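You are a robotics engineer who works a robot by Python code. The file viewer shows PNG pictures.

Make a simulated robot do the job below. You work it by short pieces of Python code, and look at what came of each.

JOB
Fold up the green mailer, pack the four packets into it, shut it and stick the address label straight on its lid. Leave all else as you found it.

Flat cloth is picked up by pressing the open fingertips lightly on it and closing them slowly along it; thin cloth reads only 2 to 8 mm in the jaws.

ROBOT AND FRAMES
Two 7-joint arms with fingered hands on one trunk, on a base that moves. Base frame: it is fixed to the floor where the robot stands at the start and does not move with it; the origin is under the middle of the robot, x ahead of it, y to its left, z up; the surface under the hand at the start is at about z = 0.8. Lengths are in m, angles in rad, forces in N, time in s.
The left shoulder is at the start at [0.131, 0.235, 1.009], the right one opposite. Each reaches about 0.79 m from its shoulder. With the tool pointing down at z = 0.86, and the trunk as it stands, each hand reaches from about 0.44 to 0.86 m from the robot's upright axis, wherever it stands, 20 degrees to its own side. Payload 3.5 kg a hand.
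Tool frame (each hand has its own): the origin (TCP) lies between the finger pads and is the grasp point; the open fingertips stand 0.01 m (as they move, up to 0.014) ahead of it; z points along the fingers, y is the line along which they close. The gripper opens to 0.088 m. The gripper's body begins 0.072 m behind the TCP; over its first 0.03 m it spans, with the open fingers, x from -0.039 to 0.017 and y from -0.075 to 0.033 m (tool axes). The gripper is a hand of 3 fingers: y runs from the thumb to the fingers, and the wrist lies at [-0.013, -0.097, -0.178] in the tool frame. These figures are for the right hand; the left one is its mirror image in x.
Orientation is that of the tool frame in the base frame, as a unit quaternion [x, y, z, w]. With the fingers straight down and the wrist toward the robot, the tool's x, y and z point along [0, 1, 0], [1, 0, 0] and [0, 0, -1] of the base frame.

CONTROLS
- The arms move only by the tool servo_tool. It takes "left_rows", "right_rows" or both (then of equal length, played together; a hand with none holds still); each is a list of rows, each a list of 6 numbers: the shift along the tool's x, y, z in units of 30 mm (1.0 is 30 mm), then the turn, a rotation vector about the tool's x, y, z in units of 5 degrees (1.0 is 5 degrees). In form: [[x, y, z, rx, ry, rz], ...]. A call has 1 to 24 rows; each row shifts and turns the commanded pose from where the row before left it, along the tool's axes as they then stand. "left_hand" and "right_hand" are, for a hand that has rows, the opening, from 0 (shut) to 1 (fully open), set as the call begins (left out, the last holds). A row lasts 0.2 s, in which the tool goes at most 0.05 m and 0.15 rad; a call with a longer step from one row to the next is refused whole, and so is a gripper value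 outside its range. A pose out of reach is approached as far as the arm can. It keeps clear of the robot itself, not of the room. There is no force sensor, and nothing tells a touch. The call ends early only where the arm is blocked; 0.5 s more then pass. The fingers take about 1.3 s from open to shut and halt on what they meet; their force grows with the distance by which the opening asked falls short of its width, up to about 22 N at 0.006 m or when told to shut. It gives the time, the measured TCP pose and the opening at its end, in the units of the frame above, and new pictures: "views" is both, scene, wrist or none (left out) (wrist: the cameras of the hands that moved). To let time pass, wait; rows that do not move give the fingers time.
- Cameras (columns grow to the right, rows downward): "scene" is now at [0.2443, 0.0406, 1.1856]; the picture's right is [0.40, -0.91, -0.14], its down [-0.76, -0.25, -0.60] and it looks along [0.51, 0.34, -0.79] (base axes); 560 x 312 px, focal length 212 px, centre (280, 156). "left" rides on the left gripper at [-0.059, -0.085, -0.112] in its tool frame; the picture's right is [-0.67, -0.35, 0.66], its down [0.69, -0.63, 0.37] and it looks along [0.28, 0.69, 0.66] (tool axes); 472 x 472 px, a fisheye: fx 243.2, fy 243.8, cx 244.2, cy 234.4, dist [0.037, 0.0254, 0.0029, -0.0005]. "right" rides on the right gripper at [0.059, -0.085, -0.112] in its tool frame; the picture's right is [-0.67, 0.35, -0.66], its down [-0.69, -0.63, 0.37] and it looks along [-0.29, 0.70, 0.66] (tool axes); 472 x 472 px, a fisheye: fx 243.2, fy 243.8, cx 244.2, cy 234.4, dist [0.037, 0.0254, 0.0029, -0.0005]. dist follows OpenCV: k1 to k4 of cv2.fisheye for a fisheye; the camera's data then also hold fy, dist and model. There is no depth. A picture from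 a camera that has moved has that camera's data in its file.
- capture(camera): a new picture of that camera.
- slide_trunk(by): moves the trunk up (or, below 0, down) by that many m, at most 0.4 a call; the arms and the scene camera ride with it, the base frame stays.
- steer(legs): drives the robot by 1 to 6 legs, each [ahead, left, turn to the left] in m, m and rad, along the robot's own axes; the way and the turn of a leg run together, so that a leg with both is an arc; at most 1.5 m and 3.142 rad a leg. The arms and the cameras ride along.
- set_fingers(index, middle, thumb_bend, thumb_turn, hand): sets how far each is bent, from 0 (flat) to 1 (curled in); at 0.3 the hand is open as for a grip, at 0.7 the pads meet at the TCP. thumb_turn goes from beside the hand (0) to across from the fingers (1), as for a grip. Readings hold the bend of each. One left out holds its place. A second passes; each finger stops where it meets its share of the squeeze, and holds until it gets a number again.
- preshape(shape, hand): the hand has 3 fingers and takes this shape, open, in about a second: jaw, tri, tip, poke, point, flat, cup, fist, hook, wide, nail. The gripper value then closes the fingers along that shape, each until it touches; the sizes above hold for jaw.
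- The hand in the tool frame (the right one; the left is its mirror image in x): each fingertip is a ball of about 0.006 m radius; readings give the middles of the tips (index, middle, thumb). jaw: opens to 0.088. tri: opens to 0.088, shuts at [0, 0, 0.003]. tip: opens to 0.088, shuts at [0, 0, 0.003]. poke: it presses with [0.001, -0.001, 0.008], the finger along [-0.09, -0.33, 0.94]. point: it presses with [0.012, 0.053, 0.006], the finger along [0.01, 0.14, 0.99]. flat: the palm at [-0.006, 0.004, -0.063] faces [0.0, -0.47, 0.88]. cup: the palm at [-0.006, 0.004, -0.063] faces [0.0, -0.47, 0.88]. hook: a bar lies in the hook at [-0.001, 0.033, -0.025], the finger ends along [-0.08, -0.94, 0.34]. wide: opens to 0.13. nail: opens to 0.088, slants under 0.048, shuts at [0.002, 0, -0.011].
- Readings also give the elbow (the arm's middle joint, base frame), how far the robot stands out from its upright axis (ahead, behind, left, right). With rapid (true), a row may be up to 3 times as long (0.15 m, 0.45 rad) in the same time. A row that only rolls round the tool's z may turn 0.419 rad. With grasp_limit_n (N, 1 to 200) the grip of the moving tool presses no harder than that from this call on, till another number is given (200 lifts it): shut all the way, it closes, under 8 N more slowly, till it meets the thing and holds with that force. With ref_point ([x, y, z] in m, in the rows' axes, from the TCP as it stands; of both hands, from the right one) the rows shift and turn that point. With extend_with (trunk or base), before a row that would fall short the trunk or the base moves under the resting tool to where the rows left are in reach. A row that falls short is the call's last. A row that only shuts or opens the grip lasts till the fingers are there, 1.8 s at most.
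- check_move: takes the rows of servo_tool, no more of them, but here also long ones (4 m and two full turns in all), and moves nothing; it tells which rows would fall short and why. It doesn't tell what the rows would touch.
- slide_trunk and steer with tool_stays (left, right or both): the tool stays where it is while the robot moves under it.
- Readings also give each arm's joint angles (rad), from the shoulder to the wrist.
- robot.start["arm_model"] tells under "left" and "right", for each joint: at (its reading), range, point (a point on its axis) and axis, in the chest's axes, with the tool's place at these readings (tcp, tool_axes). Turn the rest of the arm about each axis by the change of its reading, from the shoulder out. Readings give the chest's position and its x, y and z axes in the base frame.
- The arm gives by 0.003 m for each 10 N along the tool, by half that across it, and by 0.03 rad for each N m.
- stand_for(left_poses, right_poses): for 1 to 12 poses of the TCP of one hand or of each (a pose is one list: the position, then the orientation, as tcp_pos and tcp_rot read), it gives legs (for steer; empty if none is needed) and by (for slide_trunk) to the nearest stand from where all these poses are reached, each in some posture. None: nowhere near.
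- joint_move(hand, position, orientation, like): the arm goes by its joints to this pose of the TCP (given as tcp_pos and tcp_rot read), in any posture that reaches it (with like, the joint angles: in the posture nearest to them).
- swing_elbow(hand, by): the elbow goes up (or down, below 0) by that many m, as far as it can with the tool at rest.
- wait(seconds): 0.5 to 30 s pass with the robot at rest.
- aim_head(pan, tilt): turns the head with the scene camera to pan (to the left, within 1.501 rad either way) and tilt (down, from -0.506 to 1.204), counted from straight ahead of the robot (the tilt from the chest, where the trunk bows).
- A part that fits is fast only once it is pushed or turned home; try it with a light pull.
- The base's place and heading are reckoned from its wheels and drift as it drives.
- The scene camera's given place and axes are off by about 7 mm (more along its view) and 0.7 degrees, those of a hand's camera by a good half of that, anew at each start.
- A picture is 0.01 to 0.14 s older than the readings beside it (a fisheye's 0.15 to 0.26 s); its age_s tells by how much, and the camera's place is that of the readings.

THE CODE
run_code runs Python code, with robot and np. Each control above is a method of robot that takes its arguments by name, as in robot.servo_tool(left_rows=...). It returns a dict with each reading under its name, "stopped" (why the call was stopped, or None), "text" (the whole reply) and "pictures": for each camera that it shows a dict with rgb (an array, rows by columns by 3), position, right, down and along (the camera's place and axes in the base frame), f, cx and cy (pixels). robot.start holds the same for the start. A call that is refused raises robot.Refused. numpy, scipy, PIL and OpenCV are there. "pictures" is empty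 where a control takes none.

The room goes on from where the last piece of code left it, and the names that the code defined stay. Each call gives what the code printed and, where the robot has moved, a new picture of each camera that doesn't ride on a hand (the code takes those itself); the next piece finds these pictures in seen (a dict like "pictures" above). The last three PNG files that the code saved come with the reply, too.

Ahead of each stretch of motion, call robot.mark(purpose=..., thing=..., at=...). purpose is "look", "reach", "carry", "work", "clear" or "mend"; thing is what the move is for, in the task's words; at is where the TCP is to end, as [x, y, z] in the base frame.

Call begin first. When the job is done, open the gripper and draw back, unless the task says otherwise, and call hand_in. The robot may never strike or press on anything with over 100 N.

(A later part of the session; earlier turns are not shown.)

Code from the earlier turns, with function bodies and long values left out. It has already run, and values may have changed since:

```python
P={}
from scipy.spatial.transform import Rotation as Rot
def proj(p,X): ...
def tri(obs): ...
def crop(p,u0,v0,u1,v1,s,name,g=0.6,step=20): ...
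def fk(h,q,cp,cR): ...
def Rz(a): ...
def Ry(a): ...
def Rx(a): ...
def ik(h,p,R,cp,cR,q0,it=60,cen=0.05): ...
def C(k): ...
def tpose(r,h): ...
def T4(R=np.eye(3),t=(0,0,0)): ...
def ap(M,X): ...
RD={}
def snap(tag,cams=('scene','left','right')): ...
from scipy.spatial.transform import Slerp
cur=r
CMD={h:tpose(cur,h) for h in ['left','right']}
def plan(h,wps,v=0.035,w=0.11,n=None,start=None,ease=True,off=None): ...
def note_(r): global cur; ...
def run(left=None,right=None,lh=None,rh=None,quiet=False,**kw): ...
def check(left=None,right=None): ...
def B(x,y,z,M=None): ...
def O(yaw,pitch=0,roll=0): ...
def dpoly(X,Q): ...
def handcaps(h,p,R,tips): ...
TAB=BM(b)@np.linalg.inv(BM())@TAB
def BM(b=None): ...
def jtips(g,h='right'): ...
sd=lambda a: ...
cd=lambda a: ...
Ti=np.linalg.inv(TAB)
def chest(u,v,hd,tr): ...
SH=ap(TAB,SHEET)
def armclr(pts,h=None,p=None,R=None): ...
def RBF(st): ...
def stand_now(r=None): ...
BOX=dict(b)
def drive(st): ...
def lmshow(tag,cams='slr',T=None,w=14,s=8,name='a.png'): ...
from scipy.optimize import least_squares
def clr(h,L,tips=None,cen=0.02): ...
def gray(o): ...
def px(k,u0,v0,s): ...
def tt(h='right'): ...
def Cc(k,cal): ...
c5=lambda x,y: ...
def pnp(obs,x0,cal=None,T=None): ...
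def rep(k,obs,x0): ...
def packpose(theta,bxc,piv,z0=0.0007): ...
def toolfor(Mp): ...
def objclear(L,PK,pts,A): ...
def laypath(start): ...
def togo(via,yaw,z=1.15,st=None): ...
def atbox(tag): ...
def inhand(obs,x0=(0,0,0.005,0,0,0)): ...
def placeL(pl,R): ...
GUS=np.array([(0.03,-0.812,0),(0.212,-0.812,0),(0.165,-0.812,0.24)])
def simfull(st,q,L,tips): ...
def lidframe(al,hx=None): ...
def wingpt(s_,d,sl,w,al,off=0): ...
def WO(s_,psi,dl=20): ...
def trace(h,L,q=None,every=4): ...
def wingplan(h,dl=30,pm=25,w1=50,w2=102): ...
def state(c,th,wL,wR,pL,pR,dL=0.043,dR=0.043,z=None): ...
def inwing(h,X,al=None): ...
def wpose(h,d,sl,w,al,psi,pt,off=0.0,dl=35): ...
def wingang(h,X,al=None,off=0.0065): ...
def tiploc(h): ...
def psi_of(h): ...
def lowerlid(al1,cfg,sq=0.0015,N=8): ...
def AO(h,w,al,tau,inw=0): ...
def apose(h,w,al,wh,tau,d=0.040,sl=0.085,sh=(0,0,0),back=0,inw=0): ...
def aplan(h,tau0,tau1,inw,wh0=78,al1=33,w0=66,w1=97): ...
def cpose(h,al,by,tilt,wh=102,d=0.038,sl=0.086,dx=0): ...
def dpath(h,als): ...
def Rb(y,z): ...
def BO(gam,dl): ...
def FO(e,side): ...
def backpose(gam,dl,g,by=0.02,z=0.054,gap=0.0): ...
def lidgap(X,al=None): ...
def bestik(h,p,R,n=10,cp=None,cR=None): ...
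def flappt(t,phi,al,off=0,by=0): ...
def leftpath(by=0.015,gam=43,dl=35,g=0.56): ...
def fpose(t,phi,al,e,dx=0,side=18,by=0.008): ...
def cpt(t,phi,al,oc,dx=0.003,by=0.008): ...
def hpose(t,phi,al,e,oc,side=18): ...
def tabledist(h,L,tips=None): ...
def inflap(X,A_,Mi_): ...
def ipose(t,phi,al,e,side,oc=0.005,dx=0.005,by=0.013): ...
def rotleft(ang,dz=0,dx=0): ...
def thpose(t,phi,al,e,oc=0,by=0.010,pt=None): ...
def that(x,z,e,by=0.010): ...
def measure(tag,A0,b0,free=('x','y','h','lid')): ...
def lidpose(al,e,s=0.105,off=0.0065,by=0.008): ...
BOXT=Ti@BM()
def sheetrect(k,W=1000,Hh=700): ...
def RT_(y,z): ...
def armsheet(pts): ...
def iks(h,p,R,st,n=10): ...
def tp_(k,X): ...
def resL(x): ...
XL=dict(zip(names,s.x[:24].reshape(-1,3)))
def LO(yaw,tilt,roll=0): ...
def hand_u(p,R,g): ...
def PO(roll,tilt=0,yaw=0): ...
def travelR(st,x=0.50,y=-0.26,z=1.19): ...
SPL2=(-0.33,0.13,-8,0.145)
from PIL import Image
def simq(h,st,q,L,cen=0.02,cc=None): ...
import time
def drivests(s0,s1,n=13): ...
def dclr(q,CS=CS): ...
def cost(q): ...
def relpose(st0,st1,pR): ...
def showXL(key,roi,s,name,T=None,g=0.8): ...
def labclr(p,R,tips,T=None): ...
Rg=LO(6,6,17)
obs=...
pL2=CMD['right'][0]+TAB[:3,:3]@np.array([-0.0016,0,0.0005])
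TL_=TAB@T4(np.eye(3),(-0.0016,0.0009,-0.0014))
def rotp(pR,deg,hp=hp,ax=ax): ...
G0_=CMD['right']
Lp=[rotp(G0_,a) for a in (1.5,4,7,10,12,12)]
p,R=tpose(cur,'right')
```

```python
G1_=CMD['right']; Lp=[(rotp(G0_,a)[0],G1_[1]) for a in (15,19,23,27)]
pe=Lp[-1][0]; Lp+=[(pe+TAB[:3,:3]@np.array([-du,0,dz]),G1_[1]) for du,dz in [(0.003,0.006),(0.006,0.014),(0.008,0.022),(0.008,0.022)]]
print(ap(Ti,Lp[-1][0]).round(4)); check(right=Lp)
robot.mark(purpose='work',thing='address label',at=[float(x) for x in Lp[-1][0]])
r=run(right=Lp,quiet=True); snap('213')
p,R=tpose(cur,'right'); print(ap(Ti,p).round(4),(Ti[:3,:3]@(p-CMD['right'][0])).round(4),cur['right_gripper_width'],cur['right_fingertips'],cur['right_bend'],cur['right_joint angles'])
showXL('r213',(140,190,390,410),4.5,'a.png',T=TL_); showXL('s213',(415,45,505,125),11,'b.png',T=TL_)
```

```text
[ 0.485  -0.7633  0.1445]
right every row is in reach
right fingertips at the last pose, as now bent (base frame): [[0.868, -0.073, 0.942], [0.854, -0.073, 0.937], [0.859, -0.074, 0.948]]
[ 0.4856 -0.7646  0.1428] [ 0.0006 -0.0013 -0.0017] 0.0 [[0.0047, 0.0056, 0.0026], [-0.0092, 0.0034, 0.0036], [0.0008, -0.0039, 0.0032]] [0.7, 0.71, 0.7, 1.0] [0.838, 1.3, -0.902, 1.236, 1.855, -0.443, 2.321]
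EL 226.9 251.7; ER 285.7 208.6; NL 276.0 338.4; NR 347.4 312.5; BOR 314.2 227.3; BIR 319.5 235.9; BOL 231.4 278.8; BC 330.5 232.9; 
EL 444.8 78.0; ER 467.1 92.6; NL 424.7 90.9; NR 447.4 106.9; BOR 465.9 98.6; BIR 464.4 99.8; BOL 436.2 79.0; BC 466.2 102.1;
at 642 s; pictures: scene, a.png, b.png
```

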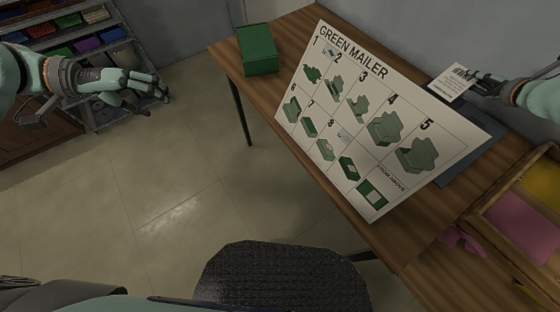

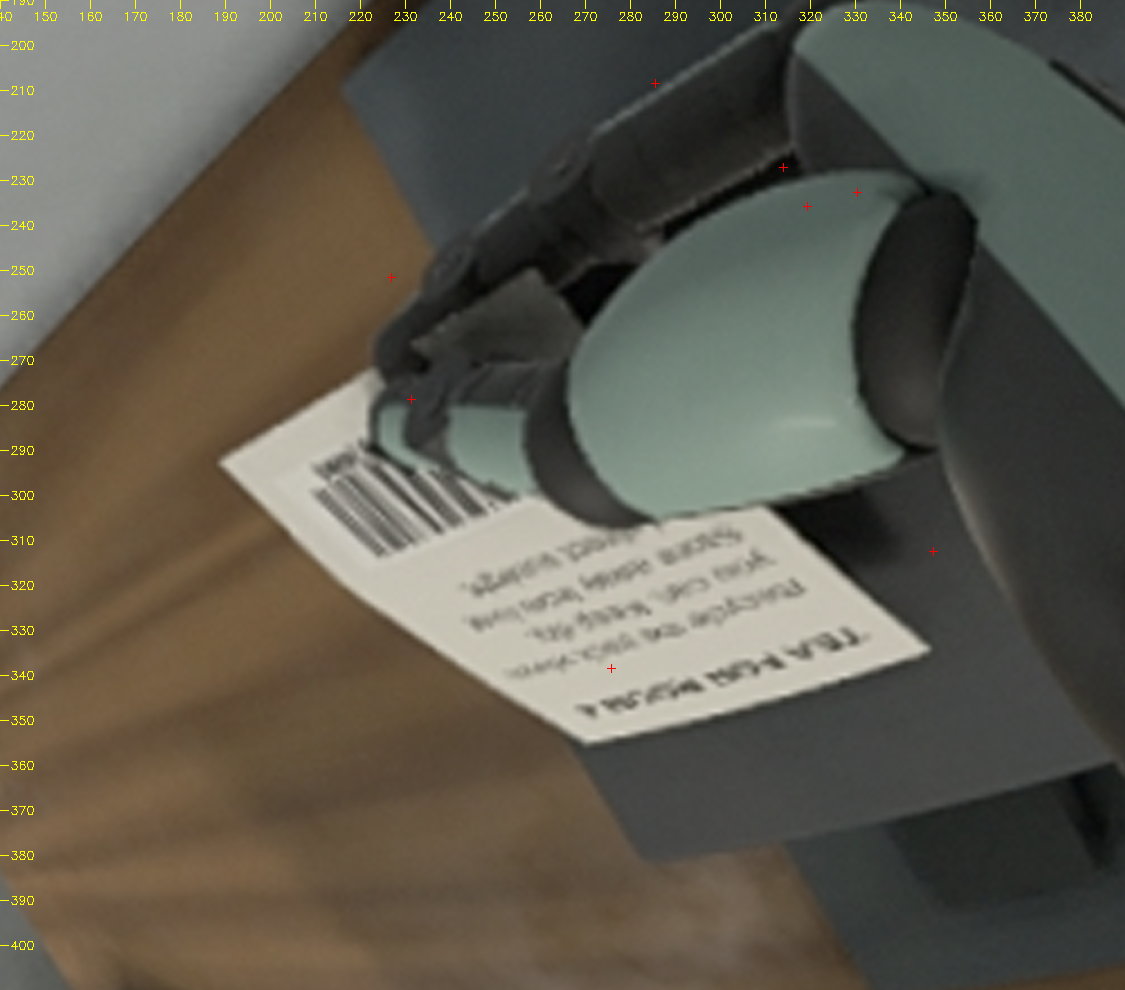

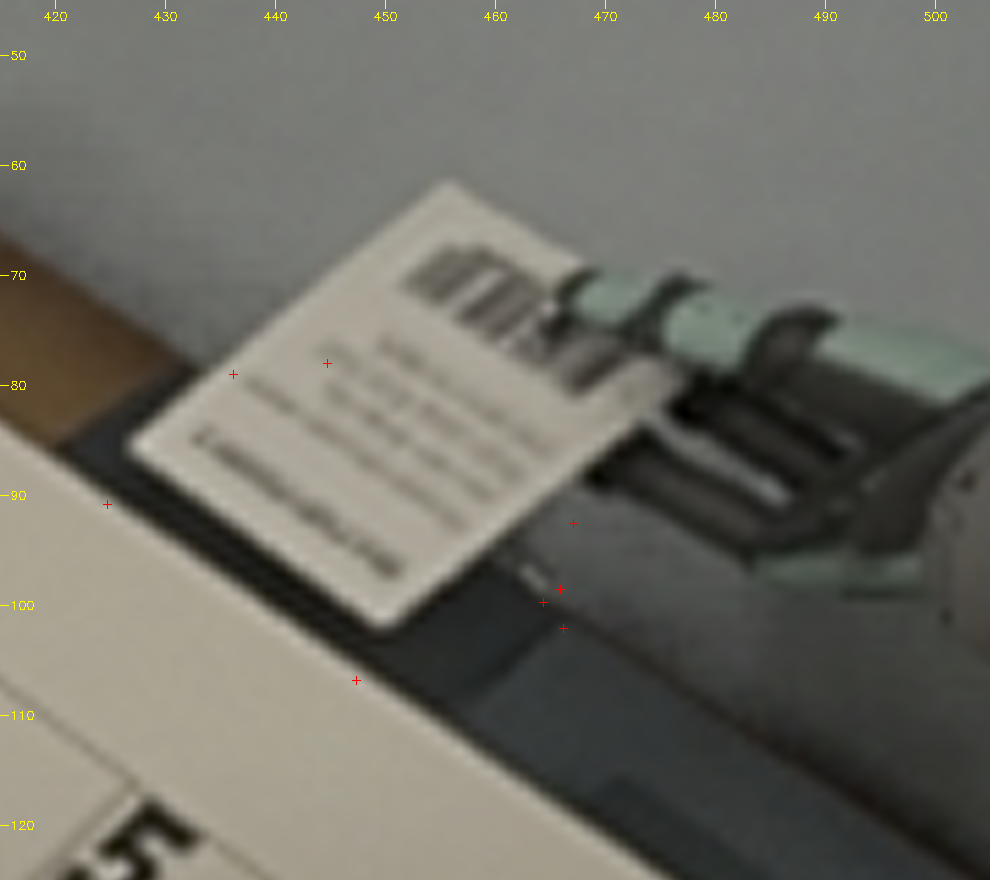

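```python
p,R=tpose(cur,'right'); Th=np.linalg.inv(T4(R,p))
for n,a,b in [('EL',(188.7,292.7),(455.7,61)),('NL',(270,355.3),(426.3,85.5)),('NR',(347,334.3),(450,102.3))]:
    X,res=tri([(C('r213'),*a),(C('s213'),*b)]); print(n,ap(Ti,X).round(4),(ap(Th,X)*1000).round(1),res)
# left-edge profile in r212 and r213
for k,roi in [('r212',(180,280,280,390)),('r213',(180,280,280,365))]:
    crop(C(k),*roi,10,k+'.png',g=0.9,step=10)
a=[np.array(Image.open(k+'.png')) for k in ('r212','r213')]; Image.fromarray(np.hstack([a[0],np.pad(a[1],((0,a[0].shape[0]-a[1].shape[0]),(0,0),(0,0)))])).save('a.png')
import os; os.remove('r212.png'); os.remove('r213.png')
crop(C('l213'),200,60,330,190,7,'b.png',g=0.8);
```

```text
EL [ 0.4953 -0.7121  0.1457] [ 6.2 -4.9 52.9] [array([-4. ,  0.6]), array([-0.3,  1.2])]
NL [ 0.4111 -0.7107  0.1014] [-88.8  -6.5  47.4] [array([-2.7,  0.7]), array([0.1, 0.9])]
NR [ 0.4108 -0.7892  0.1023] [-83.3   2.9 -30.3] [array([-2.4,  0.9]), array([0.3, 0.6])]
at 642 s; pictures: a.png, b.png
```

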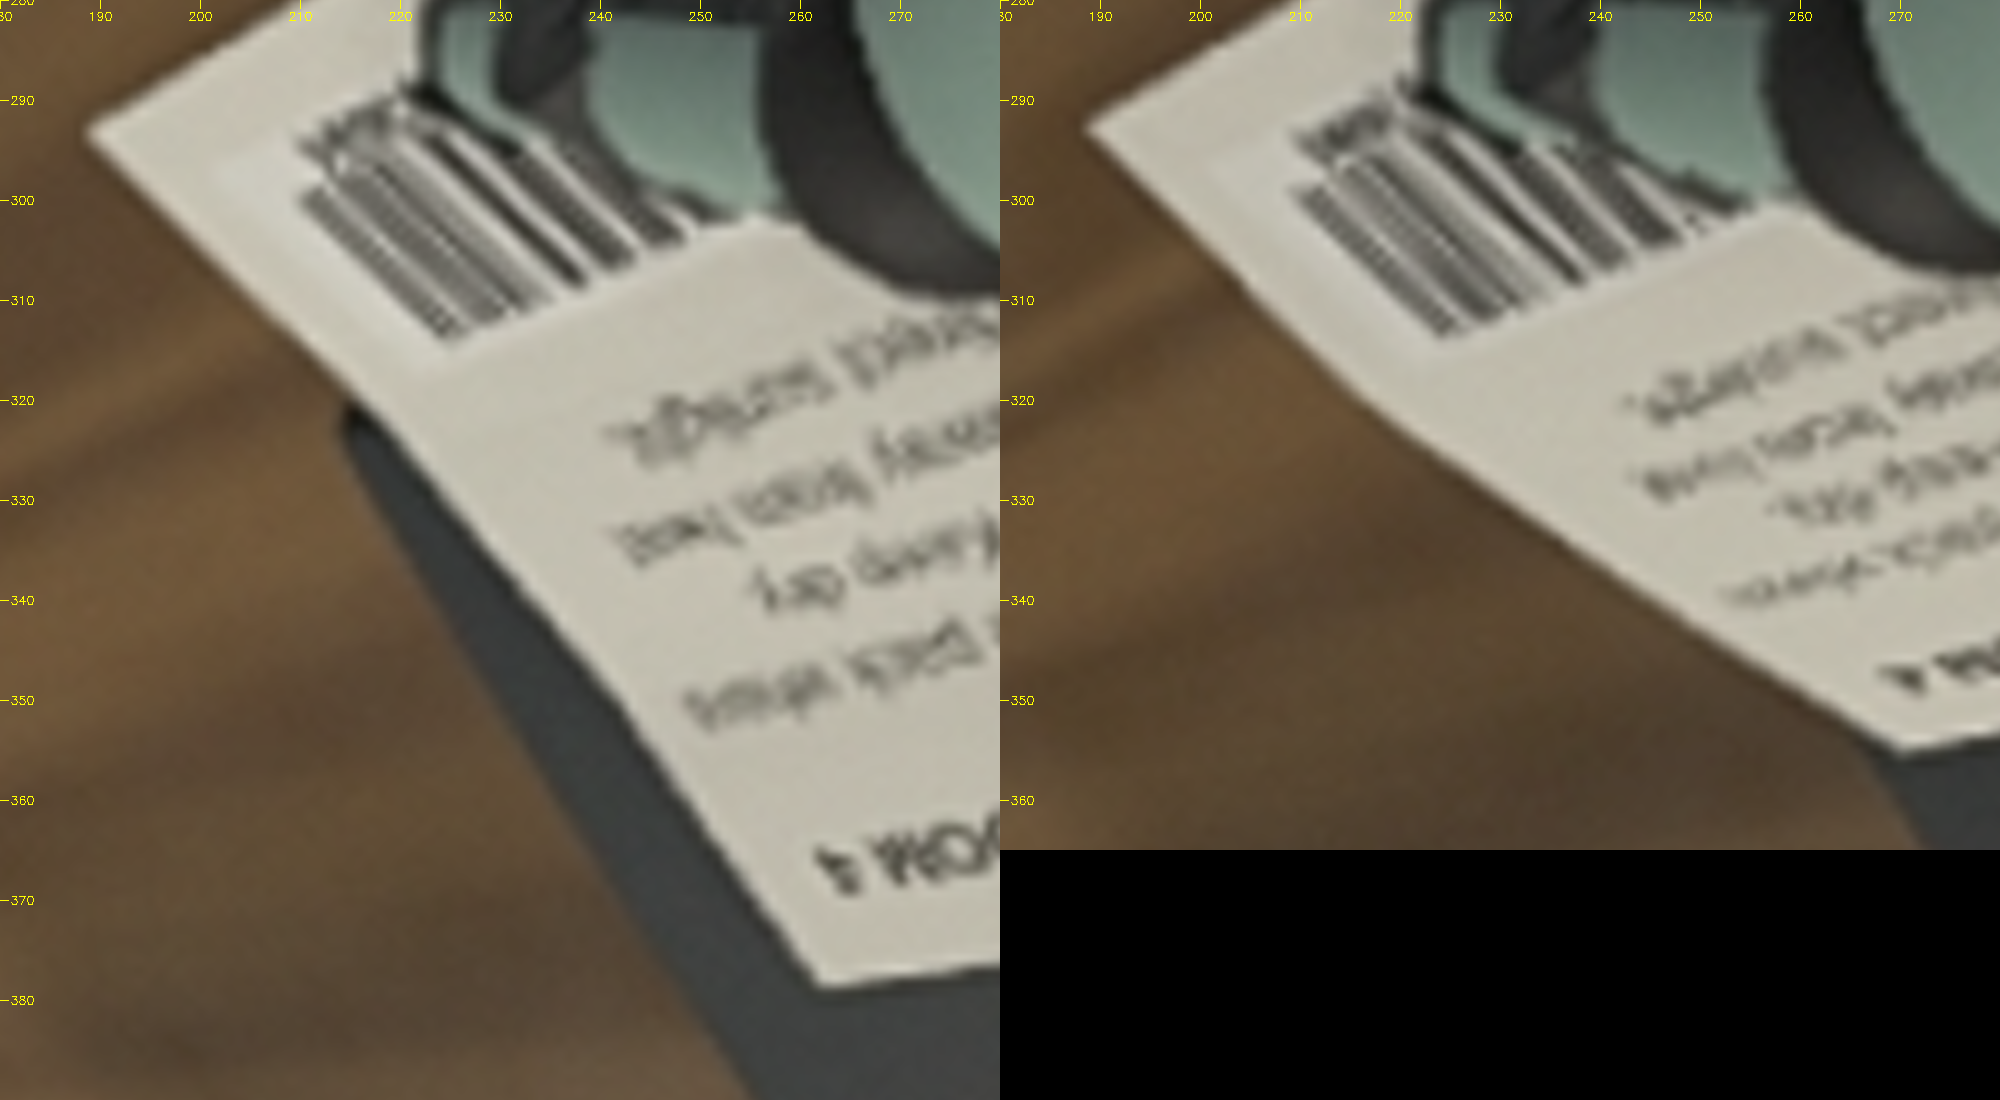

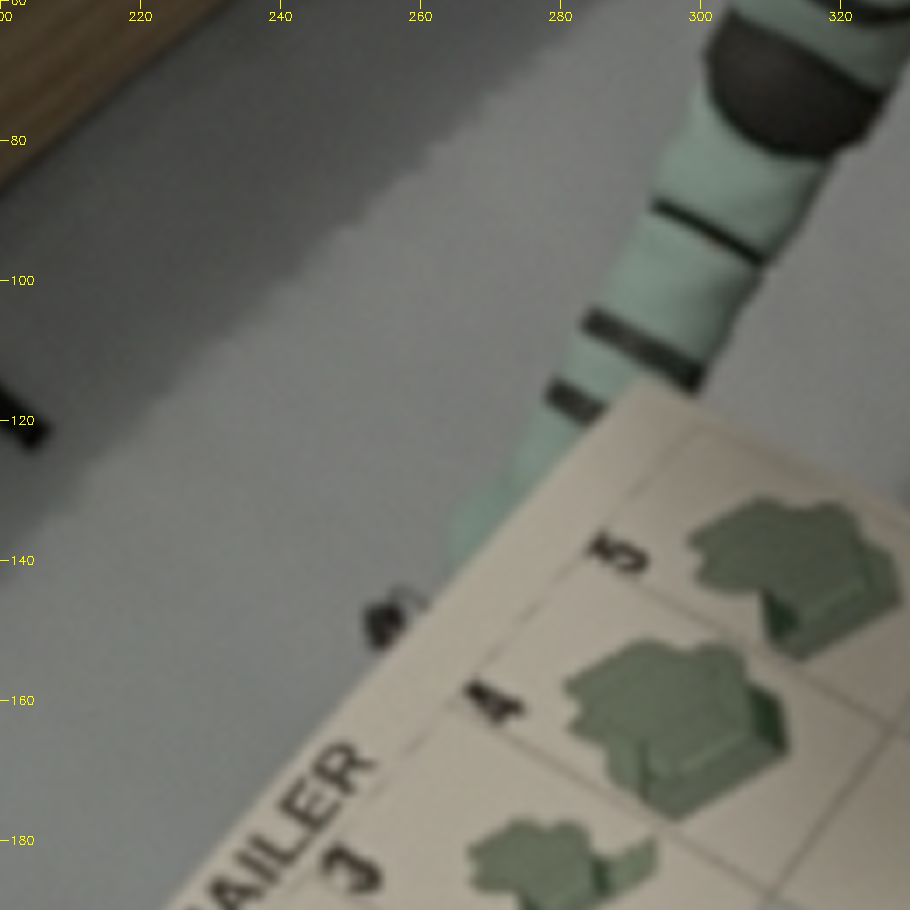

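```python
LL_,LW=0.0955,0.0763; SG=LL_/3
def labpts(M,a1,a2):
    """label frame: origin mid of pinched end, x to the far end, y to its right edge, z up; a>0 droops"""
    c=[np.zeros(3)]; 
    for a in (0,a1,a1+a2): c.append(c[-1]+SG*np.array([cd(a),0,-sd(a)]))
    o={}
    for n,x in zip(['E','K1','K2','N'],c): o[n+'L']=ap(M,x+[0,-LW/2,0]); o[n+'R']=ap(M,x+[0,LW/2,0]); o[n]=ap(M,x)
    return o
RLH=np.array([[-1,0,0],[0,0,-1],[0,-1,0.]]).T
def mkH(x): return T4(RLH@Rz(x[5])@Ry(x[4])@Rx(x[3]),np.array(x[:3])/1000)
def fitlab(obs,x0,wt={'r':1,'s':0.8,'l':0.7},prior=None,pr=True):
    def f(x):
        out=[]
        for k,n,u,v in obs:
            p,R=tpose(RD[k],'right'); out.append((proj(C(k),labpts(T4(R,p)@mkH(x),x[6],x[7])[n])-[u,v])*wt[k[0]]*(0.4 if n[0]=='K' else 1))
        if prior is not None: out.append((np.array(x)-x0)*prior)
        return np.concatenate(out)
    s=least_squares(f,x0)
    if pr: print('x',s.x.round(1),'res',[(o[0][0]+o[1],*r) for o,r in zip(obs,s.fun[:2*len(obs)].reshape(-1,2).round(1).tolist())])
    return s.x
print(np.linalg.det(RLH))
ob=[('r213','EL',188.7,292.7),('r213','ER',258,249.5),('r213','NL',270.3,355.6),('r213','NR',347,334.3),('r213','K1L',218.5,322.2)]
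xH=fitlab(ob,[8,0,12,0,-10,0,15,5],prior=np.array([0,0,0,0,0,0,0.01,0.05]))
ob2=ob+[('s213','EL',455.7,61),('s213','NL',426.3,85.5),('s213','NR',450,102.3)]
xH2=fitlab(ob2,xH,prior=np.array([0,0,0,0,0,0,0.01,0.05]))
for x in (xH,xH2):
    lp=labpts(mkH(x),x[6],x[7]); print({k:(v*1000).round(1).tolist() for k,v in lp.items()})
    print('tips in label',[(ap(np.linalg.inv(mkH(x)),t)*1000).round(1).tolist() for t in cur['right_fingertips']])
    lp=labpts(Ti@T4(R,p)@mkH(x),x[6],x[7]); print([round(np.degrees(np.arcsin((lp[a]-lp[b])[2]/SG)),1) for a,b in [('E','K1'),('K1','K2'),('K2','N')]],(lp['NL']-lp['NR']).round(4))
```

```text
1.0
x [ 6.5  1.5 13.2 -7.6 -8.9  4.5  8.2  7.6] res [('rEL', -0.0, 0.3), ('rER', 0.1, -0.2), ('rNL', 0.4, -0.2), ('rNR', -0.3, 0.3), ('rK1L', -0.7, -0.3)]
x [ 6.9  0.8 12.4 -7.4 -8.6  4.5  1.9 19.2] res [('rEL', -0.4, 0.4), ('rER', 0.0, -0.3), ('rNL', -0.0, -0.2), ('rNR', -0.3, 0.4), ('rK1L', -0.7, -0.3), ('sEL', -0.0, 1.8), ('sNL', 0.6, 1.4), ('sNR', -0.1, 1.1)]
{'EL': [4.2, -3.4, 50.9], 'ER': [8.7, 6.5, -24.6], 'E': [6.5, 1.5, 13.2], 'K1L': [-27.1, -8.4, 48.4], 'K1R': [-22.7, 1.6, -27.1], 'K1': [-24.9, -3.4, 10.7], 'K2L': [-58.9, -8.8, 46.5], 'K2R': [-54.5, 1.2, -29.0], 'K2': [-56.7, -3.8, 8.8], 'NL': [-90.5, -5.1, 45.2], 'NR': [-86.1, 4.9, -30.4], 'N': [-88.3, -0.1, 7.4]}
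tips in label [[1.9, 10.9, -3.0], [15.9, 8.8, -3.2], [7.2, 8.8, 5.6]]
[np.float64(19.8), np.float64(27.9), np.float64(35.5)] [0.0007 0.0763 0.0003]
{'EL': [4.7, -4.1, 50.2], 'ER': [9.2, 5.7, -25.4], 'E': [6.9, 0.8, 12.4], 'K1L': [-26.7, -8.8, 47.7], 'K1R': [-22.2, 0.9, -27.8], 'K1': [-24.4, -4.0, 10.0], 'K2L': [-58.2, -12.5, 45.4], 'K2R': [-53.8, -2.8, -30.1], 'K2': [-56.0, -7.7, 7.6], 'NL': [-89.3, -5.7, 44.5], 'NR': [-84.8, 4.0, -31.1], 'N': [-87.0, -0.8, 6.7]}
tips in label [[2.3, 10.2, -3.9], [16.2, 8.1, -4.1], [7.5, 8.2, 4.7]]
[np.float64(20.0), np.float64(22.0), np.float64(41.2)] [0.0008 0.0763 0.0001]
at 642 s; pictures: none, as the robot has not moved
```

```python
Mb=TAB@BOXT; BOX.update(x=Mb[0,3],y=Mb[1,3],h=np.degrees(np.arctan2(Mb[1,0],Mb[0,0])))
def laypose(phis,N=(-0.0458,-0.019,0.0635),yaw=0,tw=0,x=None):
    x=xH if x is None else x
    Rl=Rz(180+yaw)@Rx(tw); d=Rl@np.array([sum(cd(a) for a in phis),0,-sum(sd(a) for a in phis)])*SG
    M=BM()@T4(Rl@Ry(phis[0]),np.array(N)-d)@np.linalg.inv(mkH(x)); return M[:3,3],M[:3,:3]
tipsR=cur['right_fingertips']
def lidclr(h,p,R,tips,top=0.0665):
    Mi=np.linalg.inv(BM()); best=(9,)
    for a,b_,r_,n in handcaps(h,p,R,tips):
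        X=ap(Mi,np.linspace(a,b_,12)); d=np.linalg.norm(np.maximum(np.maximum(np.array([-0.065,-0.111,0])-X,X-np.array([0.065,0.111,top])),0),axis=1).min()-r_
        if d<best[0]: best=(round(float(d),4),n)
    return best
for ph in [(20,28,35),(25,32,39),(35,30,20),(40,28,12),(45,28,8),(50,26,3),(55,25,0),(55,18,0),(62,20,0)]:
    p,R=laypose(ph); print(ph,(ap(np.linalg.inv(BM()),p)*1000).round(1),lidclr('right',p,R,tipsR),lidclr('right',p,R,jtips(0.2)))
PA,PB=laypose((25,32,39)),laypose((50,26,3))
for st in [SPL2,(-0.33,0.13,-8,0.2),(-0.33,0.05,-20,0.145),(-0.35,0.2,5,0.145),(-0.40,0.13,-8,0.145),(-0.35,0.05,0,0.145),(-0.33,0.3,20,0.145),(-0.33,0.2,20,0.145)]:
    print(st,iks('right',*PB,st,n=8))
```

```text
(20, 28, 35) [ 30.4 -31.4 106.9] (0.006, 'palm') (0.0002, 'f1')
(25, 32, 39) [ 27.  -31.4 112.5] (0.0113, 'palm') (0.0063, 'f1')
(35, 30, 20) [ 30.4 -31.4 105.8] (0.0047, 'palm') (0.0015, 'f1')
(40, 28, 12) [ 30.7 -31.4 102.2] (0.0014, 'palm') (-0.001, 'f1')
(45, 28, 8) [ 29.5 -31.4 101.4] (0.0011, 'palm') (-0.0003, 'f1')
(50, 26, 3) [ 28.6 -31.4  99. ] (-0.0007, 'palm') (-0.0011, 'f1')
(55, 25, 0) [ 27.1 -31.4  97.9] (-0.0009, 'palm') (-0.0009, 'palm')
(55, 18, 0) [ 28.5 -31.4  94.3] (-0.0045, 'palm') (-0.0045, 'palm')
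(62, 20, 0) [ 25.5 -31.4  96.7] (-0.0007, 'palm') (-0.0007, 'palm')
(-0.33, 0.13, -8, 0.145) [(0.56, [0.2, 0.2, -0.4, 2.0, 0.6, -0.8, 2.1], 0.134), (0.53, [1.4, 0.8, -2.0, 2.0, -0.2, -1.1, -1.8], 0.102), (0.43, [1.1, 0.9, -1.6, 2.0, 2.4, 0.9, 0.4], 0.1)]
(-0.33, 0.13, -8, 0.2) [(0.63, [1.2, 0.7, -1.9, 1.7, -0.4, -1.0, -1.8], 0.115), (0.6, [1.0, 0.7, -1.6, 1.7, 2.3, 0.8, 0.6], 0.114), (0.09, [0.1, 0.1, -0.3, 1.7, -2.8, 0.6, -1.7], 0.134)]
(-0.33, 0.05, -20, 0.145) [(0.73, [0.5, 0.4, -0.5, 1.8, 0.8, -0.7, 2.0], 0.134), (0.71, [1.4, 0.8, -1.8, 1.8, -0.5, -0.7, -1.9], 0.126), (0.57, [1.4, 0.8, -1.8, 1.8, 2.3, 0.7, 0.9], 0.126)]
(-0.35, 0.2, 5, 0.145) [(0.5, [0.2, 0.2, -0.4, 2.0, 0.2, -0.8, 2.4], 0.129), (0.47, [1.4, 0.8, -2.0, 2.0, -0.0, -1.4, -1.7], 0.07), (0.47, [1.2, 0.9, -1.7, 2.0, 2.4, 1.3, 0.4], 0.072)]
(-0.4, 0.13, -8, 0.145) [(0.77, [1.4, 0.8, -1.8, 1.7, -0.3, -0.8, -1.9], 0.118), (0.41, [1.3, 0.8, -1.7, 1.7, 2.5, 0.8, 0.7], 0.117)]
(-0.35, 0.05, 0, 0.145) [(0.51, [0.1, 0.4, -0.2, 2.0, 0.8, -0.7, 2.0], 0.134), (0.48, [1.1, 1.2, -1.7, 2.0, -0.5, -0.9, -1.9], 0.118), (0.17, [0.1, 0.4, -0.1, 2.0, -2.7, 0.8, -1.6], 0.134)]
(-0.33, 0.3, 20, 0.145) [(0.4, [0.5, 0.7, -1.0, 2.1, 2.2, 1.4, -0.2], 0.028), (0.39, [1.0, 0.8, -1.5, 2.1, 0.1, -1.7, -2.0], 0.006), (0.26, [-0.0, -0.1, -0.3, 2.1, -0.1, -0.8, 2.3], 0.131)]
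(-0.33, 0.2, 20, 0.145) [(0.23, [1.3, 1.1, -2.0, 2.3, 0.0, -1.7, -1.6], 0.03), (0.23, [0.6, 1.1, -1.3, 2.3, 2.2, 1.4, 0.2], 0.045)]
at 642 s; pictures: none, as the robot has not moved
```

```python
SL3=(-0.33,0.05,-20,0.145); SC=tuple(stand_now()); SC=(SC[0],SC[1],SC[2],0.145)
def labclear(p,R):
    lp=labpts(T4(R,p)@mkH(xH),8,8); X=np.array(list(lp.values())); T=ap(Ti,X)
    return min(dpoly(X,SH).min(),dpoly(T,GUS).min())
DS2=drivests(SC,SL3,21); CS2=[chest(*s) for s in DS2]
cc=(np.array(cur['chest position']),np.array(cur['chest axes']).T); qn=np.array(cur['right_joint angles']); MC=RBF(SC)
print(ap(np.linalg.inv(MC),CMD['right'][0]).round(3),cc[0],chest(*SC)[0])
PA,PB=laypose((25,32,39)),laypose((55,34,0)); print(lidclr('right',*PB,tipsR),(ap(np.linalg.inv(BM()),PB[0])*1000).round(1))
cands={}
for xyz in [(0.63,-0.47,1.21),(0.62,-0.40,1.21)]:
  for o in [(6,6,45),(6,15,55),(20,10,50),(20,20,55)]:
    tp=(ap(MC,xyz),LO(*o)); Lu=plan('right',[tp],v=0.04,w=0.12)
    q1,mm,me,cl=simq('right',SC,qn,Lu,cc=cc)
    ac=dclr(q1,CS2).min(); lc=min(labclear(*fk('right',q1,*c)[:2]) for c in CS2)
    s2=relpose(SC,SL3,tp); ML=RBF(SL3); hv=(PA[0]+[0,0,0.012],PA[1])
    Rm=Slerp([0,1],Rot.from_matrix([s2[1],PA[1]]))([0.6]).as_matrix()[0]
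    La=plan('right',[(ap(ML,(0.59,-0.17,1.19)),Rm),(hv[0]+[0,0,0.07],PA[1]),hv],v=0.04,w=0.12,start=s2)
    q2,mm2,me2,cl2=simq('right',SL3,q1,La); q3,mm3,_,_=simq('right',SL3,q2,[PA,PB,PB])
    print(xyz,o,q1.round(1),mm,cl,'drive',round(ac,3),round(lc,3),'| lay',len(La),q2.round(1),mm2,me2,cl2,round(min(labclear(*x) for x in La),3),q3.round(1),mm3)
print(ap(np.linalg.inv(RBF(SL3)),SH).round(2),ap(np.linalg.inv(RBF(SL3)),PA[0]).round(3))
```

```text
[ 0.658 -0.466  0.944] [ 0.149  -0.432   1.1627] [ 0.14582416 -0.42879959  1.16605   ]
(0.0034, 'palm') [ 24.7 -31.4 102.3]
(0.63, -0.47, 1.21) (6, 6, 45) [ 1.2  1.6 -0.9  1.5  1.8 -0.8  2.6] 0.44 0.153 drive 0.11 0.072 | lay 18 [ 0.7  0.6 -0.7  1.8  1.2 -1.   2.6] 0.02 0.0385 0.097 0.086 [ 0.5  0.4 -0.6  1.8  0.7 -0.5  2.1] 0.46
(0.63, -0.47, 1.21) (6, 15, 55) [ 1.3  1.6 -0.9  1.5  1.7 -1.   2.5] 0.44 0.153 drive 0.121 0.057 | lay 18 [ 0.7  0.6 -0.7  1.8  1.1 -1.   2.6] 0.02 0.0327 0.1 0.078 [ 0.5  0.4 -0.6  1.8  0.7 -0.5  2.1] 0.45
(0.63, -0.47, 1.21) (20, 10, 50) [ 1.2  1.6 -0.7  1.6  1.4 -1.2  3. ] 0.02 0.151 drive 0.117 0.058 | lay 18 [ 0.6  0.4 -0.4  1.8  1.2 -1.2  2.5] 0.02 0.0502 0.099 0.076 [ 0.4  0.3 -0.5  1.8  0.9 -0.7  1.8] 0.59
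(0.63, -0.47, 1.21) (20, 20, 55) [ 1.4  1.6 -0.9  1.5  1.5 -1.3  3. ] 0.04 0.151 drive 0.124 0.055 | lay 18 [ 0.7  0.5 -0.6  1.8  1.2 -1.1  2.6] 0.02 0.0627 0.101 0.075 [ 0.4  0.4 -0.6  1.8  0.7 -0.6  2. ] 0.49
(0.62, -0.4, 1.21) (6, 6, 45) [ 1.3  1.6 -0.9  1.7  1.6 -0.9  2.9] 0.08 0.146 drive 0.11 0.073 | lay 16 [ 0.7  0.6 -0.6  1.8  1.2 -1.   2.6] 0.02 0.0357 0.096 0.085 [ 0.5  0.4 -0.6  1.8  0.7 -0.5  2. ] 0.47
(0.62, -0.4, 1.21) (6, 15, 55) [ 1.3  1.6 -0.9  1.7  1.6 -1.1  2.8] 0.16 0.145 drive 0.121 0.057 | lay 16 [ 0.7  0.6 -0.7  1.8  1.2 -1.   2.6] 0.02 0.0309 0.099 0.075 [ 0.5  0.4 -0.6  1.8  0.7 -0.5  2.1] 0.46
(0.62, -0.4, 1.21) (20, 10, 50) [ 1.   0.7  0.3  1.8  1.1 -2.1  3. ] 0.02 0.029 drive -0.003 0.064 | lay 16 [ 0.5 -0.  -0.1  1.8  1.1 -1.6  2.2] 0.02 0.0058 0.099 0.074 [ 0.3  0.  -0.2  1.8  1.  -0.9  1.5] 0.38
(0.62, -0.4, 1.21) (20, 20, 55) [ 1.1  1.3 -0.4  1.7  1.4 -1.8  3. ] 0.02 0.138 drive 0.119 0.043 | lay 16 [ 0.5  0.3 -0.4  1.8  1.2 -1.3  2.4] 0.02 0.0681 0.101 0.071 [ 0.4  0.2 -0.4  1.8  0.9 -0.7  1.7] 0.63
[[ 0.48 -0.28  0.81]
 [ 0.63 -0.68  0.81]
 [ 0.77 -0.62  1.07]
 [ 0.62 -0.23  1.07]] [0.513 0.01  0.914]
at 642 s; pictures: none, as the robot has not moved
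```

```python
def simq2(st,q,L,cc=None):
    cp_,cR_=cc or chest(*st); mm=9; me=0; cl=9; lc=9; qs=[]
    for p,R in L:
        q,e,m,pts=ik('right',p,R,cp_,cR_,q,it=10,cen=0.02); mm=min(mm,m); me=max(me,e); cl=min(cl,armclr(pts,'right',p,R)); lc=min(lc,labclear(p,R)); qs.append(q)
    return q,round(float(mm),2),round(float(me),4),round(cl,3),round(float(lc),3),np.array(qs)
print(np.degrees(np.arctan2(*(Ti[:3,:3]@PA[1][:,2])[:2])))
t0=time.time(); out=[]
for o in [(0,6,50),(-10,6,50)]:
  tp=(ap(MC,(0.63,-0.48,1.21)),LO(*o)); Lu=plan('right',[tp],v=0.04,w=0.12); q1,*a=simq2(SC,qn,Lu,cc=cc)
  print(o,q1.round(2),a[:4],dclr(q1,CS2).min().round(3),round(min(labclear(*fk('right',q1,*c)[:2]) for c in CS2),3))
  s2=relpose(SC,SL3,tp); hv=(PA[0]+[0,0,0.012],PA[1])
  for via in [(0.58,-0.17,1.18),(0.54,-0.2,1.16)]:
    for vo in [(70,6,60),(55,6,65),(45,0,65),(60,-5,55),(80,6,55)]:
      for vo2 in [(35,6,50)]:
        La=plan('right',[(ap(ML,via),LO(*vo)),(hv[0]+[0,-0.02,0.085],LO(*vo2)),hv],v=0.04,w=0.12,start=s2)
        q2,*b=simq2(SL3,q1,La); print('  ',via,vo,len(La),q2.round(1),b[:4],b[4].max(0).round(1),b[4].min(0).round(1))
print(time.time()-t0)
```

```text
28.798295612900244
(0, 6, 50) [ 1.12  1.62 -0.76  1.38  1.98 -0.81  2.22] [0.64, 0.0, 0.154, 0.216] 0.112 0.067
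   (0.58, -0.17, 1.18) (70, 6, 60) 18 [ 0.5  0.1 -0.2  1.8  1.1 -1.5  2.3] [0.02, 0.0614, 0.102, 0.063] [ 1.2  1.7 -0.   2.2  1.9 -0.7  3. ] [ 0.5  0.1 -0.8  1.5  0.9 -2.   2.3]
   (0.58, -0.17, 1.18) (55, 6, 65) 18 [ 0.6  0.5 -0.6  1.8  1.2 -1.1  2.5] [0.02, 0.0119, 0.101, 0.064] [ 1.2  1.7 -0.5  2.2  1.9 -0.7  3. ] [ 0.6  0.5 -0.8  1.5  1.  -1.3  2.3]
   (0.58, -0.17, 1.18) (45, 0, 65) 18 [ 0.7  0.6 -0.7  1.8  1.1 -1.   2.6] [0.03, 0.0, 0.098, 0.068] [ 1.1  1.7 -0.7  2.1  2.  -0.6  3. ] [ 0.7  0.6 -0.8  1.4  0.9 -1.1  2.2]
   (0.58, -0.17, 1.18) (60, -5, 55) 18 [ 0.5  0.3 -0.3  1.8  1.2 -1.3  2.4] [0.02, 0.0383, 0.093, 0.071] [ 1.1  1.7 -0.1  2.2  1.9 -0.7  3. ] [ 0.5  0.3 -0.8  1.5  1.  -1.6  2.3]
   (0.58, -0.17, 1.18) (80, 6, 55) 19 [ 0.5 -0.  -0.1  1.8  1.1 -1.6  2.3] [0.02, 0.091, 0.103, 0.065] [ 1.2  1.7  0.1  2.2  1.9 -0.8  3. ] [ 0.5 -0.1 -0.8  1.5  0.7 -2.3  2.3]
   (0.54, -0.2, 1.16) (70, 6, 60) 18 [ 0.5  0.1 -0.2  1.8  1.1 -1.5  2.3] [0.02, 0.0757, 0.099, 0.079] [ 1.1  1.8  0.1  2.3  1.9 -0.7  3. ] [ 0.5  0.1 -0.8  1.5  0.9 -2.1  2.3]
   (0.54, -0.2, 1.16) (55, 6, 65) 18 [ 0.6  0.5 -0.5  1.8  1.2 -1.1  2.5] [0.02, 0.0227, 0.093, 0.084] [ 1.1  1.8 -0.4  2.2  2.  -0.6  3. ] [ 0.6  0.5 -0.8  1.5  1.  -1.3  2.2]
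   (0.54, -0.2, 1.16) (45, 0, 65) 18 [ 0.7  0.6 -0.7  1.8  1.1 -1.   2.6] [0.03, 0.0, 0.089, 0.087] [ 1.1  1.8 -0.6  2.2  2.  -0.4  3. ] [ 0.7  0.6 -0.8  1.5  0.9 -1.1  2.2]
   (0.54, -0.2, 1.16) (60, -5, 55) 18 [ 0.5  0.3 -0.4  1.8  1.2 -1.3  2.4] [0.02, 0.0483, 0.091, 0.085] [ 1.1  1.8 -0.   2.3  2.  -0.6  3. ] [ 0.5  0.3 -0.8  1.5  1.  -1.5  2.3]
   (0.54, -0.2, 1.16) (80, 6, 55) 18 [ 0.5 -0.  -0.1  1.8  1.1 -1.6  2.3] [0.02, 0.1271, 0.104, 0.076] [ 1.1  1.7  0.1  2.3  1.9 -0.7  3. ] [ 0.5 -0.1 -0.8  1.5  0.8 -2.4  2.3]
(-10, 6, 50) [ 1.05  1.51 -0.57  1.2   2.22 -1.01  1.92] [0.64, 0.0, 0.155, 0.217] 0.112 0.067
   (0.58, -0.17, 1.18) (70, 6, 60) 18 [ 0.5  0.1 -0.2  1.8  1.1 -1.5  2.3] [0.02, 0.0508, 0.102, 0.066] [ 1.1  1.6 -0.   2.2  2.2 -0.8  3. ] [ 0.5  0.1 -0.7  1.3  0.9 -2.   2. ]
   (0.58, -0.17, 1.18) (55, 6, 65) 18 [ 0.6  0.5 -0.6  1.8  1.2 -1.1  2.5] [0.02, 0.0082, 0.101, 0.067] [ 1.1  1.6 -0.5  2.2  2.2 -0.7  3. ] [ 0.6  0.5 -0.7  1.3  1.  -1.3  1.9]
   (0.58, -0.17, 1.18) (45, 0, 65) 18 [ 0.7  0.6 -0.7  1.8  1.1 -1.   2.6] [0.06, 0.0, 0.098, 0.071] [ 1.   1.6 -0.5  2.1  2.2 -0.6  2.9] [ 0.7  0.6 -0.7  1.3  0.9 -1.1  1.9]
   (0.58, -0.17, 1.18) (60, -5, 55) 18 [ 0.5  0.3 -0.4  1.8  1.2 -1.3  2.4] [0.02, 0.0279, 0.093, 0.073] [ 1.1  1.6 -0.1  2.2  2.2 -0.7  3. ] [ 0.5  0.3 -0.7  1.3  1.  -1.5  2. ]
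   (0.58, -0.17, 1.18) (80, 6, 55) 19 [ 0.5 -0.  -0.1  1.8  1.1 -1.6  2.3] [0.02, 0.0862, 0.103, 0.067] [ 1.1  1.6  0.1  2.2  2.2 -0.8  3. ] [ 0.5 -0.1 -0.7  1.3  0.7 -2.3  2. ]
   (0.54, -0.2, 1.16) (70, 6, 60) 18 [ 0.5  0.1 -0.2  1.8  1.1 -1.5  2.3] [0.02, 0.0564, 0.099, 0.082] [ 1.   1.7  0.   2.3  2.2 -0.7  3. ] [ 0.5  0.1 -0.7  1.3  0.9 -2.1  2. ]
   (0.54, -0.2, 1.16) (55, 6, 65) 18 [ 0.6  0.5 -0.5  1.8  1.2 -1.1  2.5] [0.02, 0.0124, 0.093, 0.087] [ 1.   1.7 -0.4  2.2  2.2 -0.6  3. ] [ 0.6  0.5 -0.6  1.3  1.  -1.3  1.9]
   (0.54, -0.2, 1.16) (45, 0, 65) 18 [ 0.7  0.6 -0.6  1.8  1.2 -1.   2.6] [0.07, 0.0, 0.089, 0.092] [ 1.   1.7 -0.5  2.2  2.2 -0.4  2.9] [ 0.7  0.6 -0.7  1.3  0.9 -1.1  1.9]
   (0.54, -0.2, 1.16) (60, -5, 55) 18 [ 0.5  0.3 -0.4  1.8  1.2 -1.3  2.4] [0.02, 0.0249, 0.091, 0.089] [ 1.   1.7 -0.1  2.3  2.2 -0.5  3. ] [ 0.5  0.3 -0.6  1.3  1.  -1.5  1.9]
   (0.54, -0.2, 1.16) (80, 6, 55) 18 [ 0.5 -0.  -0.1  1.8  1.1 -1.6  2.3] [0.02, 0.1104, 0.104, 0.08] [ 1.   1.7  0.1  2.3  2.2 -0.7  3. ] [ 0.5 -0.1 -0.7  1.3  0.8 -2.4  2. ]
3.858386754989624
at 642 s; pictures: none, as the robot has not moved
```

```python
o=(-5,6,48)
tp=(ap(MC,(0.63,-0.48,1.22)),LO(*o)); Lu=plan('right',[tp],v=0.04,w=0.12); q1,*a=simq2(SC,qn,Lu,cc=cc)
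print(o,q1.round(2),a[:4],dclr(q1,CS2).min().round(3),round(min(labclear(*fk('right',q1,*c)[:2]) for c in CS2),3))
for SLx in [SL3,(-0.36,0.03,-20,0.145)]:
  s2=relpose(SC,SLx,tp); hv=(PA[0]+[0,0,0.012],PA[1]); ML=RBF(SLx)
  for via in [(0.60,-0.17,1.18),(0.58,-0.12,1.17)]:
    for vo in [(25,6,60),(15,6,58),(25,15,60)]:
      for vo2 in [(25,6,50)]:
        La=plan('right',[(ap(ML,via),LO(*vo)),(hv[0]+[0,0,0.085],LO(*vo2)),hv],v=0.04,w=0.12,start=s2)
        q2,*b=simq2(SLx,q1,La); print('  ',via,vo,len(La),q2.round(1),b[:4],b[4].max(0).round(1),b[4].min(0).round(1))
check(right=Lu); clr('right',Lu)
```

```text
(-5, 6, 48) [ 1.12  1.56 -0.67  1.27  2.14 -0.97  2.09] [0.69, 0.0, 0.154, 0.217] 0.121 0.079
   (0.6, -0.17, 1.18) (25, 6, 60) 19 [ 0.8  0.7 -0.8  1.8  1.1 -0.8  2.7] [0.28, 0.0, 0.093, 0.076] [ 1.2  1.6 -0.6  2.   2.2 -0.7  2.7] [ 0.8  0.7 -0.9  1.3  1.1 -0.9  1.8]
   (0.6, -0.17, 1.18) (15, 6, 58) 19 [ 0.8  0.7 -0.8  1.8  1.1 -0.9  2.7] [0.3, 0.0, 0.093, 0.074] [ 1.1  1.6 -0.5  2.   2.3 -0.8  2.7] [ 0.8  0.7 -0.9  1.3  1.1 -1.1  1.6]
   (0.6, -0.17, 1.18) (25, 15, 60) 19 [ 0.8  0.7 -0.8  1.8  1.1 -0.8  2.7] [0.28, 0.0, 0.1, 0.073] [ 1.2  1.6 -0.6  2.   2.1 -0.8  2.7] [ 0.8  0.7 -0.9  1.3  1.1 -1.   1.9]
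   (0.58, -0.12, 1.17) (25, 6, 60) 19 [ 0.8  0.7 -0.8  1.8  1.1 -0.8  2.7] [0.27, 0.0, 0.101, 0.085] [ 1.2  1.6 -0.6  2.   2.1 -0.7  2.7] [ 0.8  0.7 -0.9  1.3  1.  -0.9  2. ]
   (0.58, -0.12, 1.17) (15, 6, 58) 19 [ 0.8  0.7 -0.8  1.8  1.1 -0.8  2.7] [0.27, 0.0, 0.101, 0.089] [ 1.2  1.6 -0.6  2.   2.2 -0.7  2.7] [ 0.8  0.7 -0.9  1.3  1.1 -1.   1.8]
   (0.58, -0.12, 1.17) (25, 15, 60) 19 [ 0.8  0.7 -0.8  1.8  1.1 -0.8  2.7] [0.27, 0.0, 0.105, 0.084] [ 1.3  1.6 -0.6  2.   2.1 -0.8  2.7] [ 0.8  0.7 -0.9  1.3  1.  -0.9  2.1]
   (0.6, -0.17, 1.18) (25, 6, 60) 18 [ 0.9  0.7 -0.9  1.7  1.2 -0.7  2.6] [0.41, 0.0, 0.102, 0.099] [ 1.2  1.6 -0.6  1.9  2.2 -0.7  2.6] [ 0.9  0.7 -0.9  1.3  1.2 -0.9  1.9]
   (0.6, -0.17, 1.18) (15, 6, 58) 18 [ 0.9  0.7 -0.9  1.7  1.2 -0.8  2.6] [0.42, 0.0, 0.1, 0.105] [ 1.1  1.6 -0.5  1.8  2.3 -0.7  2.6] [ 0.9  0.7 -0.9  1.3  1.2 -1.1  1.7]
   (0.6, -0.17, 1.18) (25, 15, 60) 18 [ 0.9  0.7 -0.9  1.7  1.2 -0.7  2.6] [0.41, 0.0, 0.107, 0.099] [ 1.2  1.6 -0.6  1.9  2.1 -0.7  2.6] [ 0.9  0.7 -0.9  1.3  1.2 -1.   1.9]
   (0.58, -0.12, 1.17) (25, 6, 60) 19 [ 0.9  0.7 -0.9  1.7  1.2 -0.7  2.6] [0.4, 0.0, 0.11, 0.108] [ 1.2  1.6 -0.6  1.9  2.1 -0.7  2.6] [ 0.9  0.7 -0.9  1.3  1.2 -0.9  2.1]
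   (0.58, -0.12, 1.17) (15, 6, 58) 19 [ 0.9  0.7 -0.9  1.7  1.2 -0.7  2.6] [0.41, 0.0, 0.108, 0.113] [ 1.2  1.6 -0.6  1.8  2.2 -0.7  2.6] [ 0.9  0.7 -0.9  1.3  1.2 -1.   1.8]
   (0.58, -0.12, 1.17) (25, 15, 60) 19 [ 0.9  0.7 -0.9  1.7  1.2 -0.7  2.6] [0.41, 0.0, 0.114, 0.108] [ 1.3  1.6 -0.6  1.9  2.1 -0.7  2.6] [ 0.9  0.7 -0.9  1.3  1.2 -0.9  2.1]
right every row is in reach
right fingertips at the last pose, as now bent (base frame): [[0.866, -0.103, 1.22], [0.855, -0.106, 1.211], [0.856, -0.105, 1.222]]
right 9 margin 0.69 err 0.0000 {'sheet': (0.154, 'fore', 0), 'wall': (0.075, 'palm', 8), 'shelf': (0.085, 'cam', 8), 'block': (0.041, 'f1', 0)} elbow [0.22 1.17 0.41] [ 1.1   1.55 -0.63  1.27  2.13 -0.98  2.1 ]
at 642 s; pictures: scene
```

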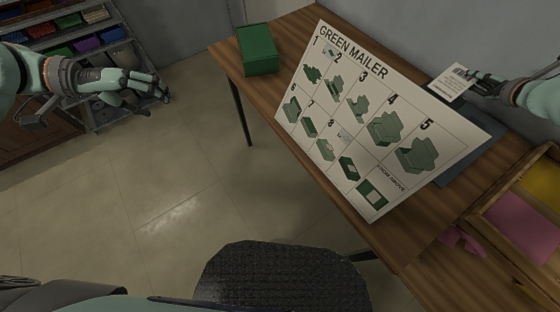

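```python
SL3=(-0.36,0.03,-20,0.145); DS2=drivests(SC,SL3,21); CS2=[chest(*s) for s in DS2]
ql=np.array(cur['left_joint angles']); sL=relpose(SC,SL3,CMD['left'])
for o in [(-65,15),(-65,0),(-90,10),(-45,10)]:
    Ll=plan('left',[(B(-0.035,-0.019,0.10),O(*o)),(B(-0.035,-0.019,0.072),None),(B(0.04,-0.05,0.072),None),(B(0.04,0.01,0.072),None)],start=sL); print(o,simq('left',SL3,ql,Ll))
robot.mark(purpose='carry',thing='address label',at=[float(x) for x in PB[0]])
r=run(right=Lu,quiet=True); qn=np.array(cur['right_joint angles']); print(qn,cur['right_gripper_width'],cur['right_fingertips'])
print(dclr(qn,CS2).round(3)); print(np.round([labclear(*fk('right',qn,*c)[:2]) for c in CS2],3)); print(np.round([max(ap(Ti,a)[0]+r_ for c_ in handcaps('right',*fk('right',qn,*c)[:2],tipsR) for a,r_ in [(c_[0],c_[2]),(c_[1],c_[2])]) for c in CS2],3))
snap('214'); crop(C('r214'),140,190,390,410,4,'a.png',g=0.8,step=10);
```

```text
(-65, 15) (array([ 0.95151608,  0.62451225, -0.76325688,  1.43075205,  1.67470041,
       -0.97785883, -0.29206419]), np.float64(0.27), np.float64(0.0), 0.215)
(-65, 0) (array([ 1.12905515,  0.60058272, -0.90694639,  1.3554526 ,  1.66770669,
       -1.19369178, -0.05015652]), np.float64(0.27), np.float64(0.0), 0.208)
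(-90, 10) (array([ 1.07376669,  0.4528559 , -0.6367108 ,  1.06761887,  2.02967594,
       -1.50284704, -0.69022262]), np.float64(0.25), np.float64(0.0), 0.215)
(-45, 10) (array([ 1.00911834,  0.68020466, -0.91650653,  1.59874405,  1.18799785,
       -0.95712061,  0.46325968]), np.float64(0.28), np.float64(0.0), 0.216)
[ 1.098  1.578 -0.649  1.295  2.136 -0.956  2.105] 0.0 [[0.0047, 0.0056, 0.0026], [-0.0092, 0.0034, 0.0036], [0.0008, -0.0039, 0.0032]]
[0.218 0.219 0.211 0.198 0.188 0.178 0.166 0.158 0.153 0.152 0.146 0.138
 0.129 0.125 0.124 0.127 0.133 0.141 0.151 0.162 0.174]
[0.24  0.222 0.205 0.188 0.17  0.15  0.132 0.115 0.101 0.092 0.087 0.084
 0.082 0.083 0.086 0.091 0.098 0.106 0.114 0.122 0.13 ]
[0.514 0.489 0.464 0.439 0.413 0.386 0.36  0.336 0.312 0.29  0.269 0.247
 0.226 0.206 0.186 0.166 0.147 0.129 0.112 0.096 0.081]
at 645 s; pictures: scene, a.png
```

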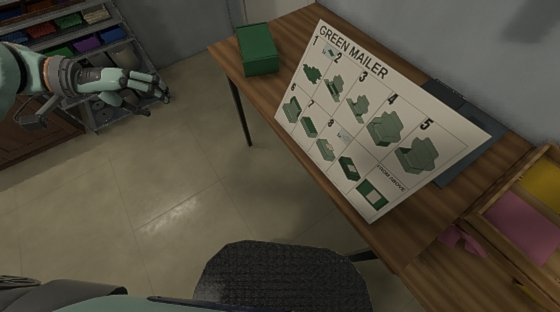

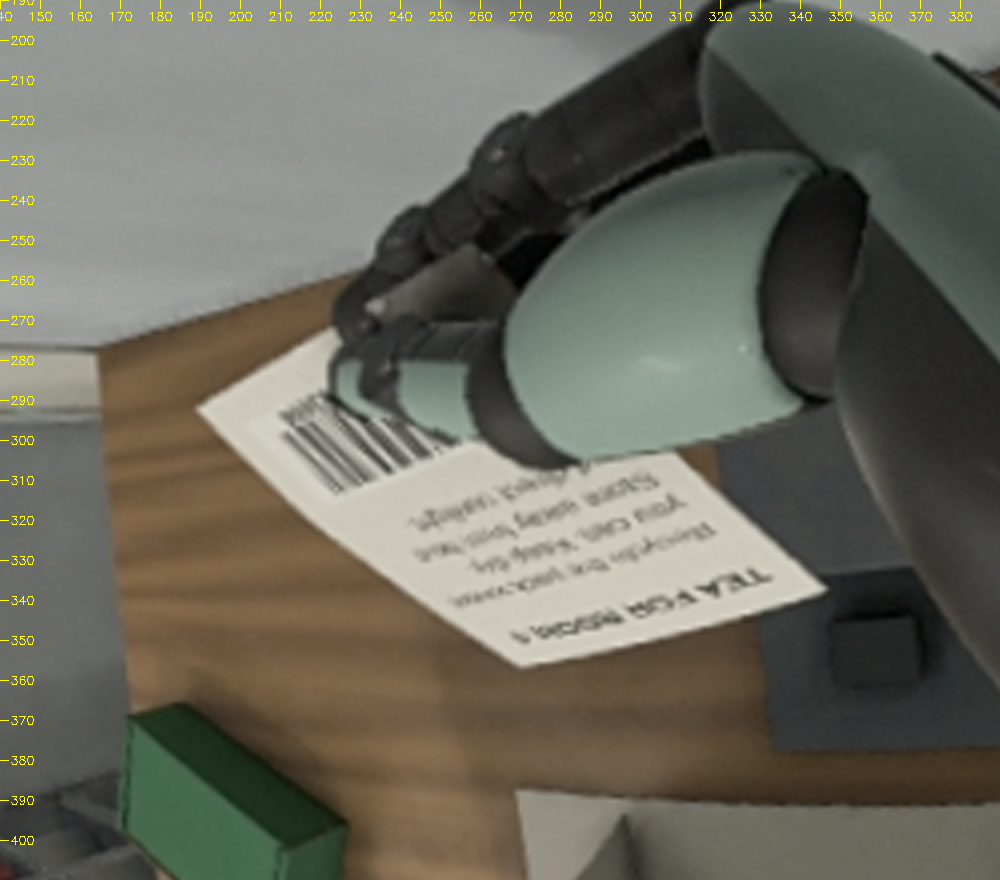

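```python
robot.mark(purpose='carry',thing='address label',at=[float(x) for x in PB[0]])
r=drive(SL3); print(r['stopped']); note_(robot.wait(seconds=0.5)); snap('215'); lmshow('215')
Image.fromarray(np.hstack([P['l215']['rgb'],P['r215']['rgb']])).save('b.png')
Image.fromarray(P['s215']['rgb']).resize((1120,624),Image.LANCZOS).save('c.png')
```

```text
leg [ 0.193  0.985 -1.224] dt 5.0 stand [ -0.373   0.049 -16.341   0.139]
None
at 651 s; pictures: scene, a.png, b.png, c.png
```

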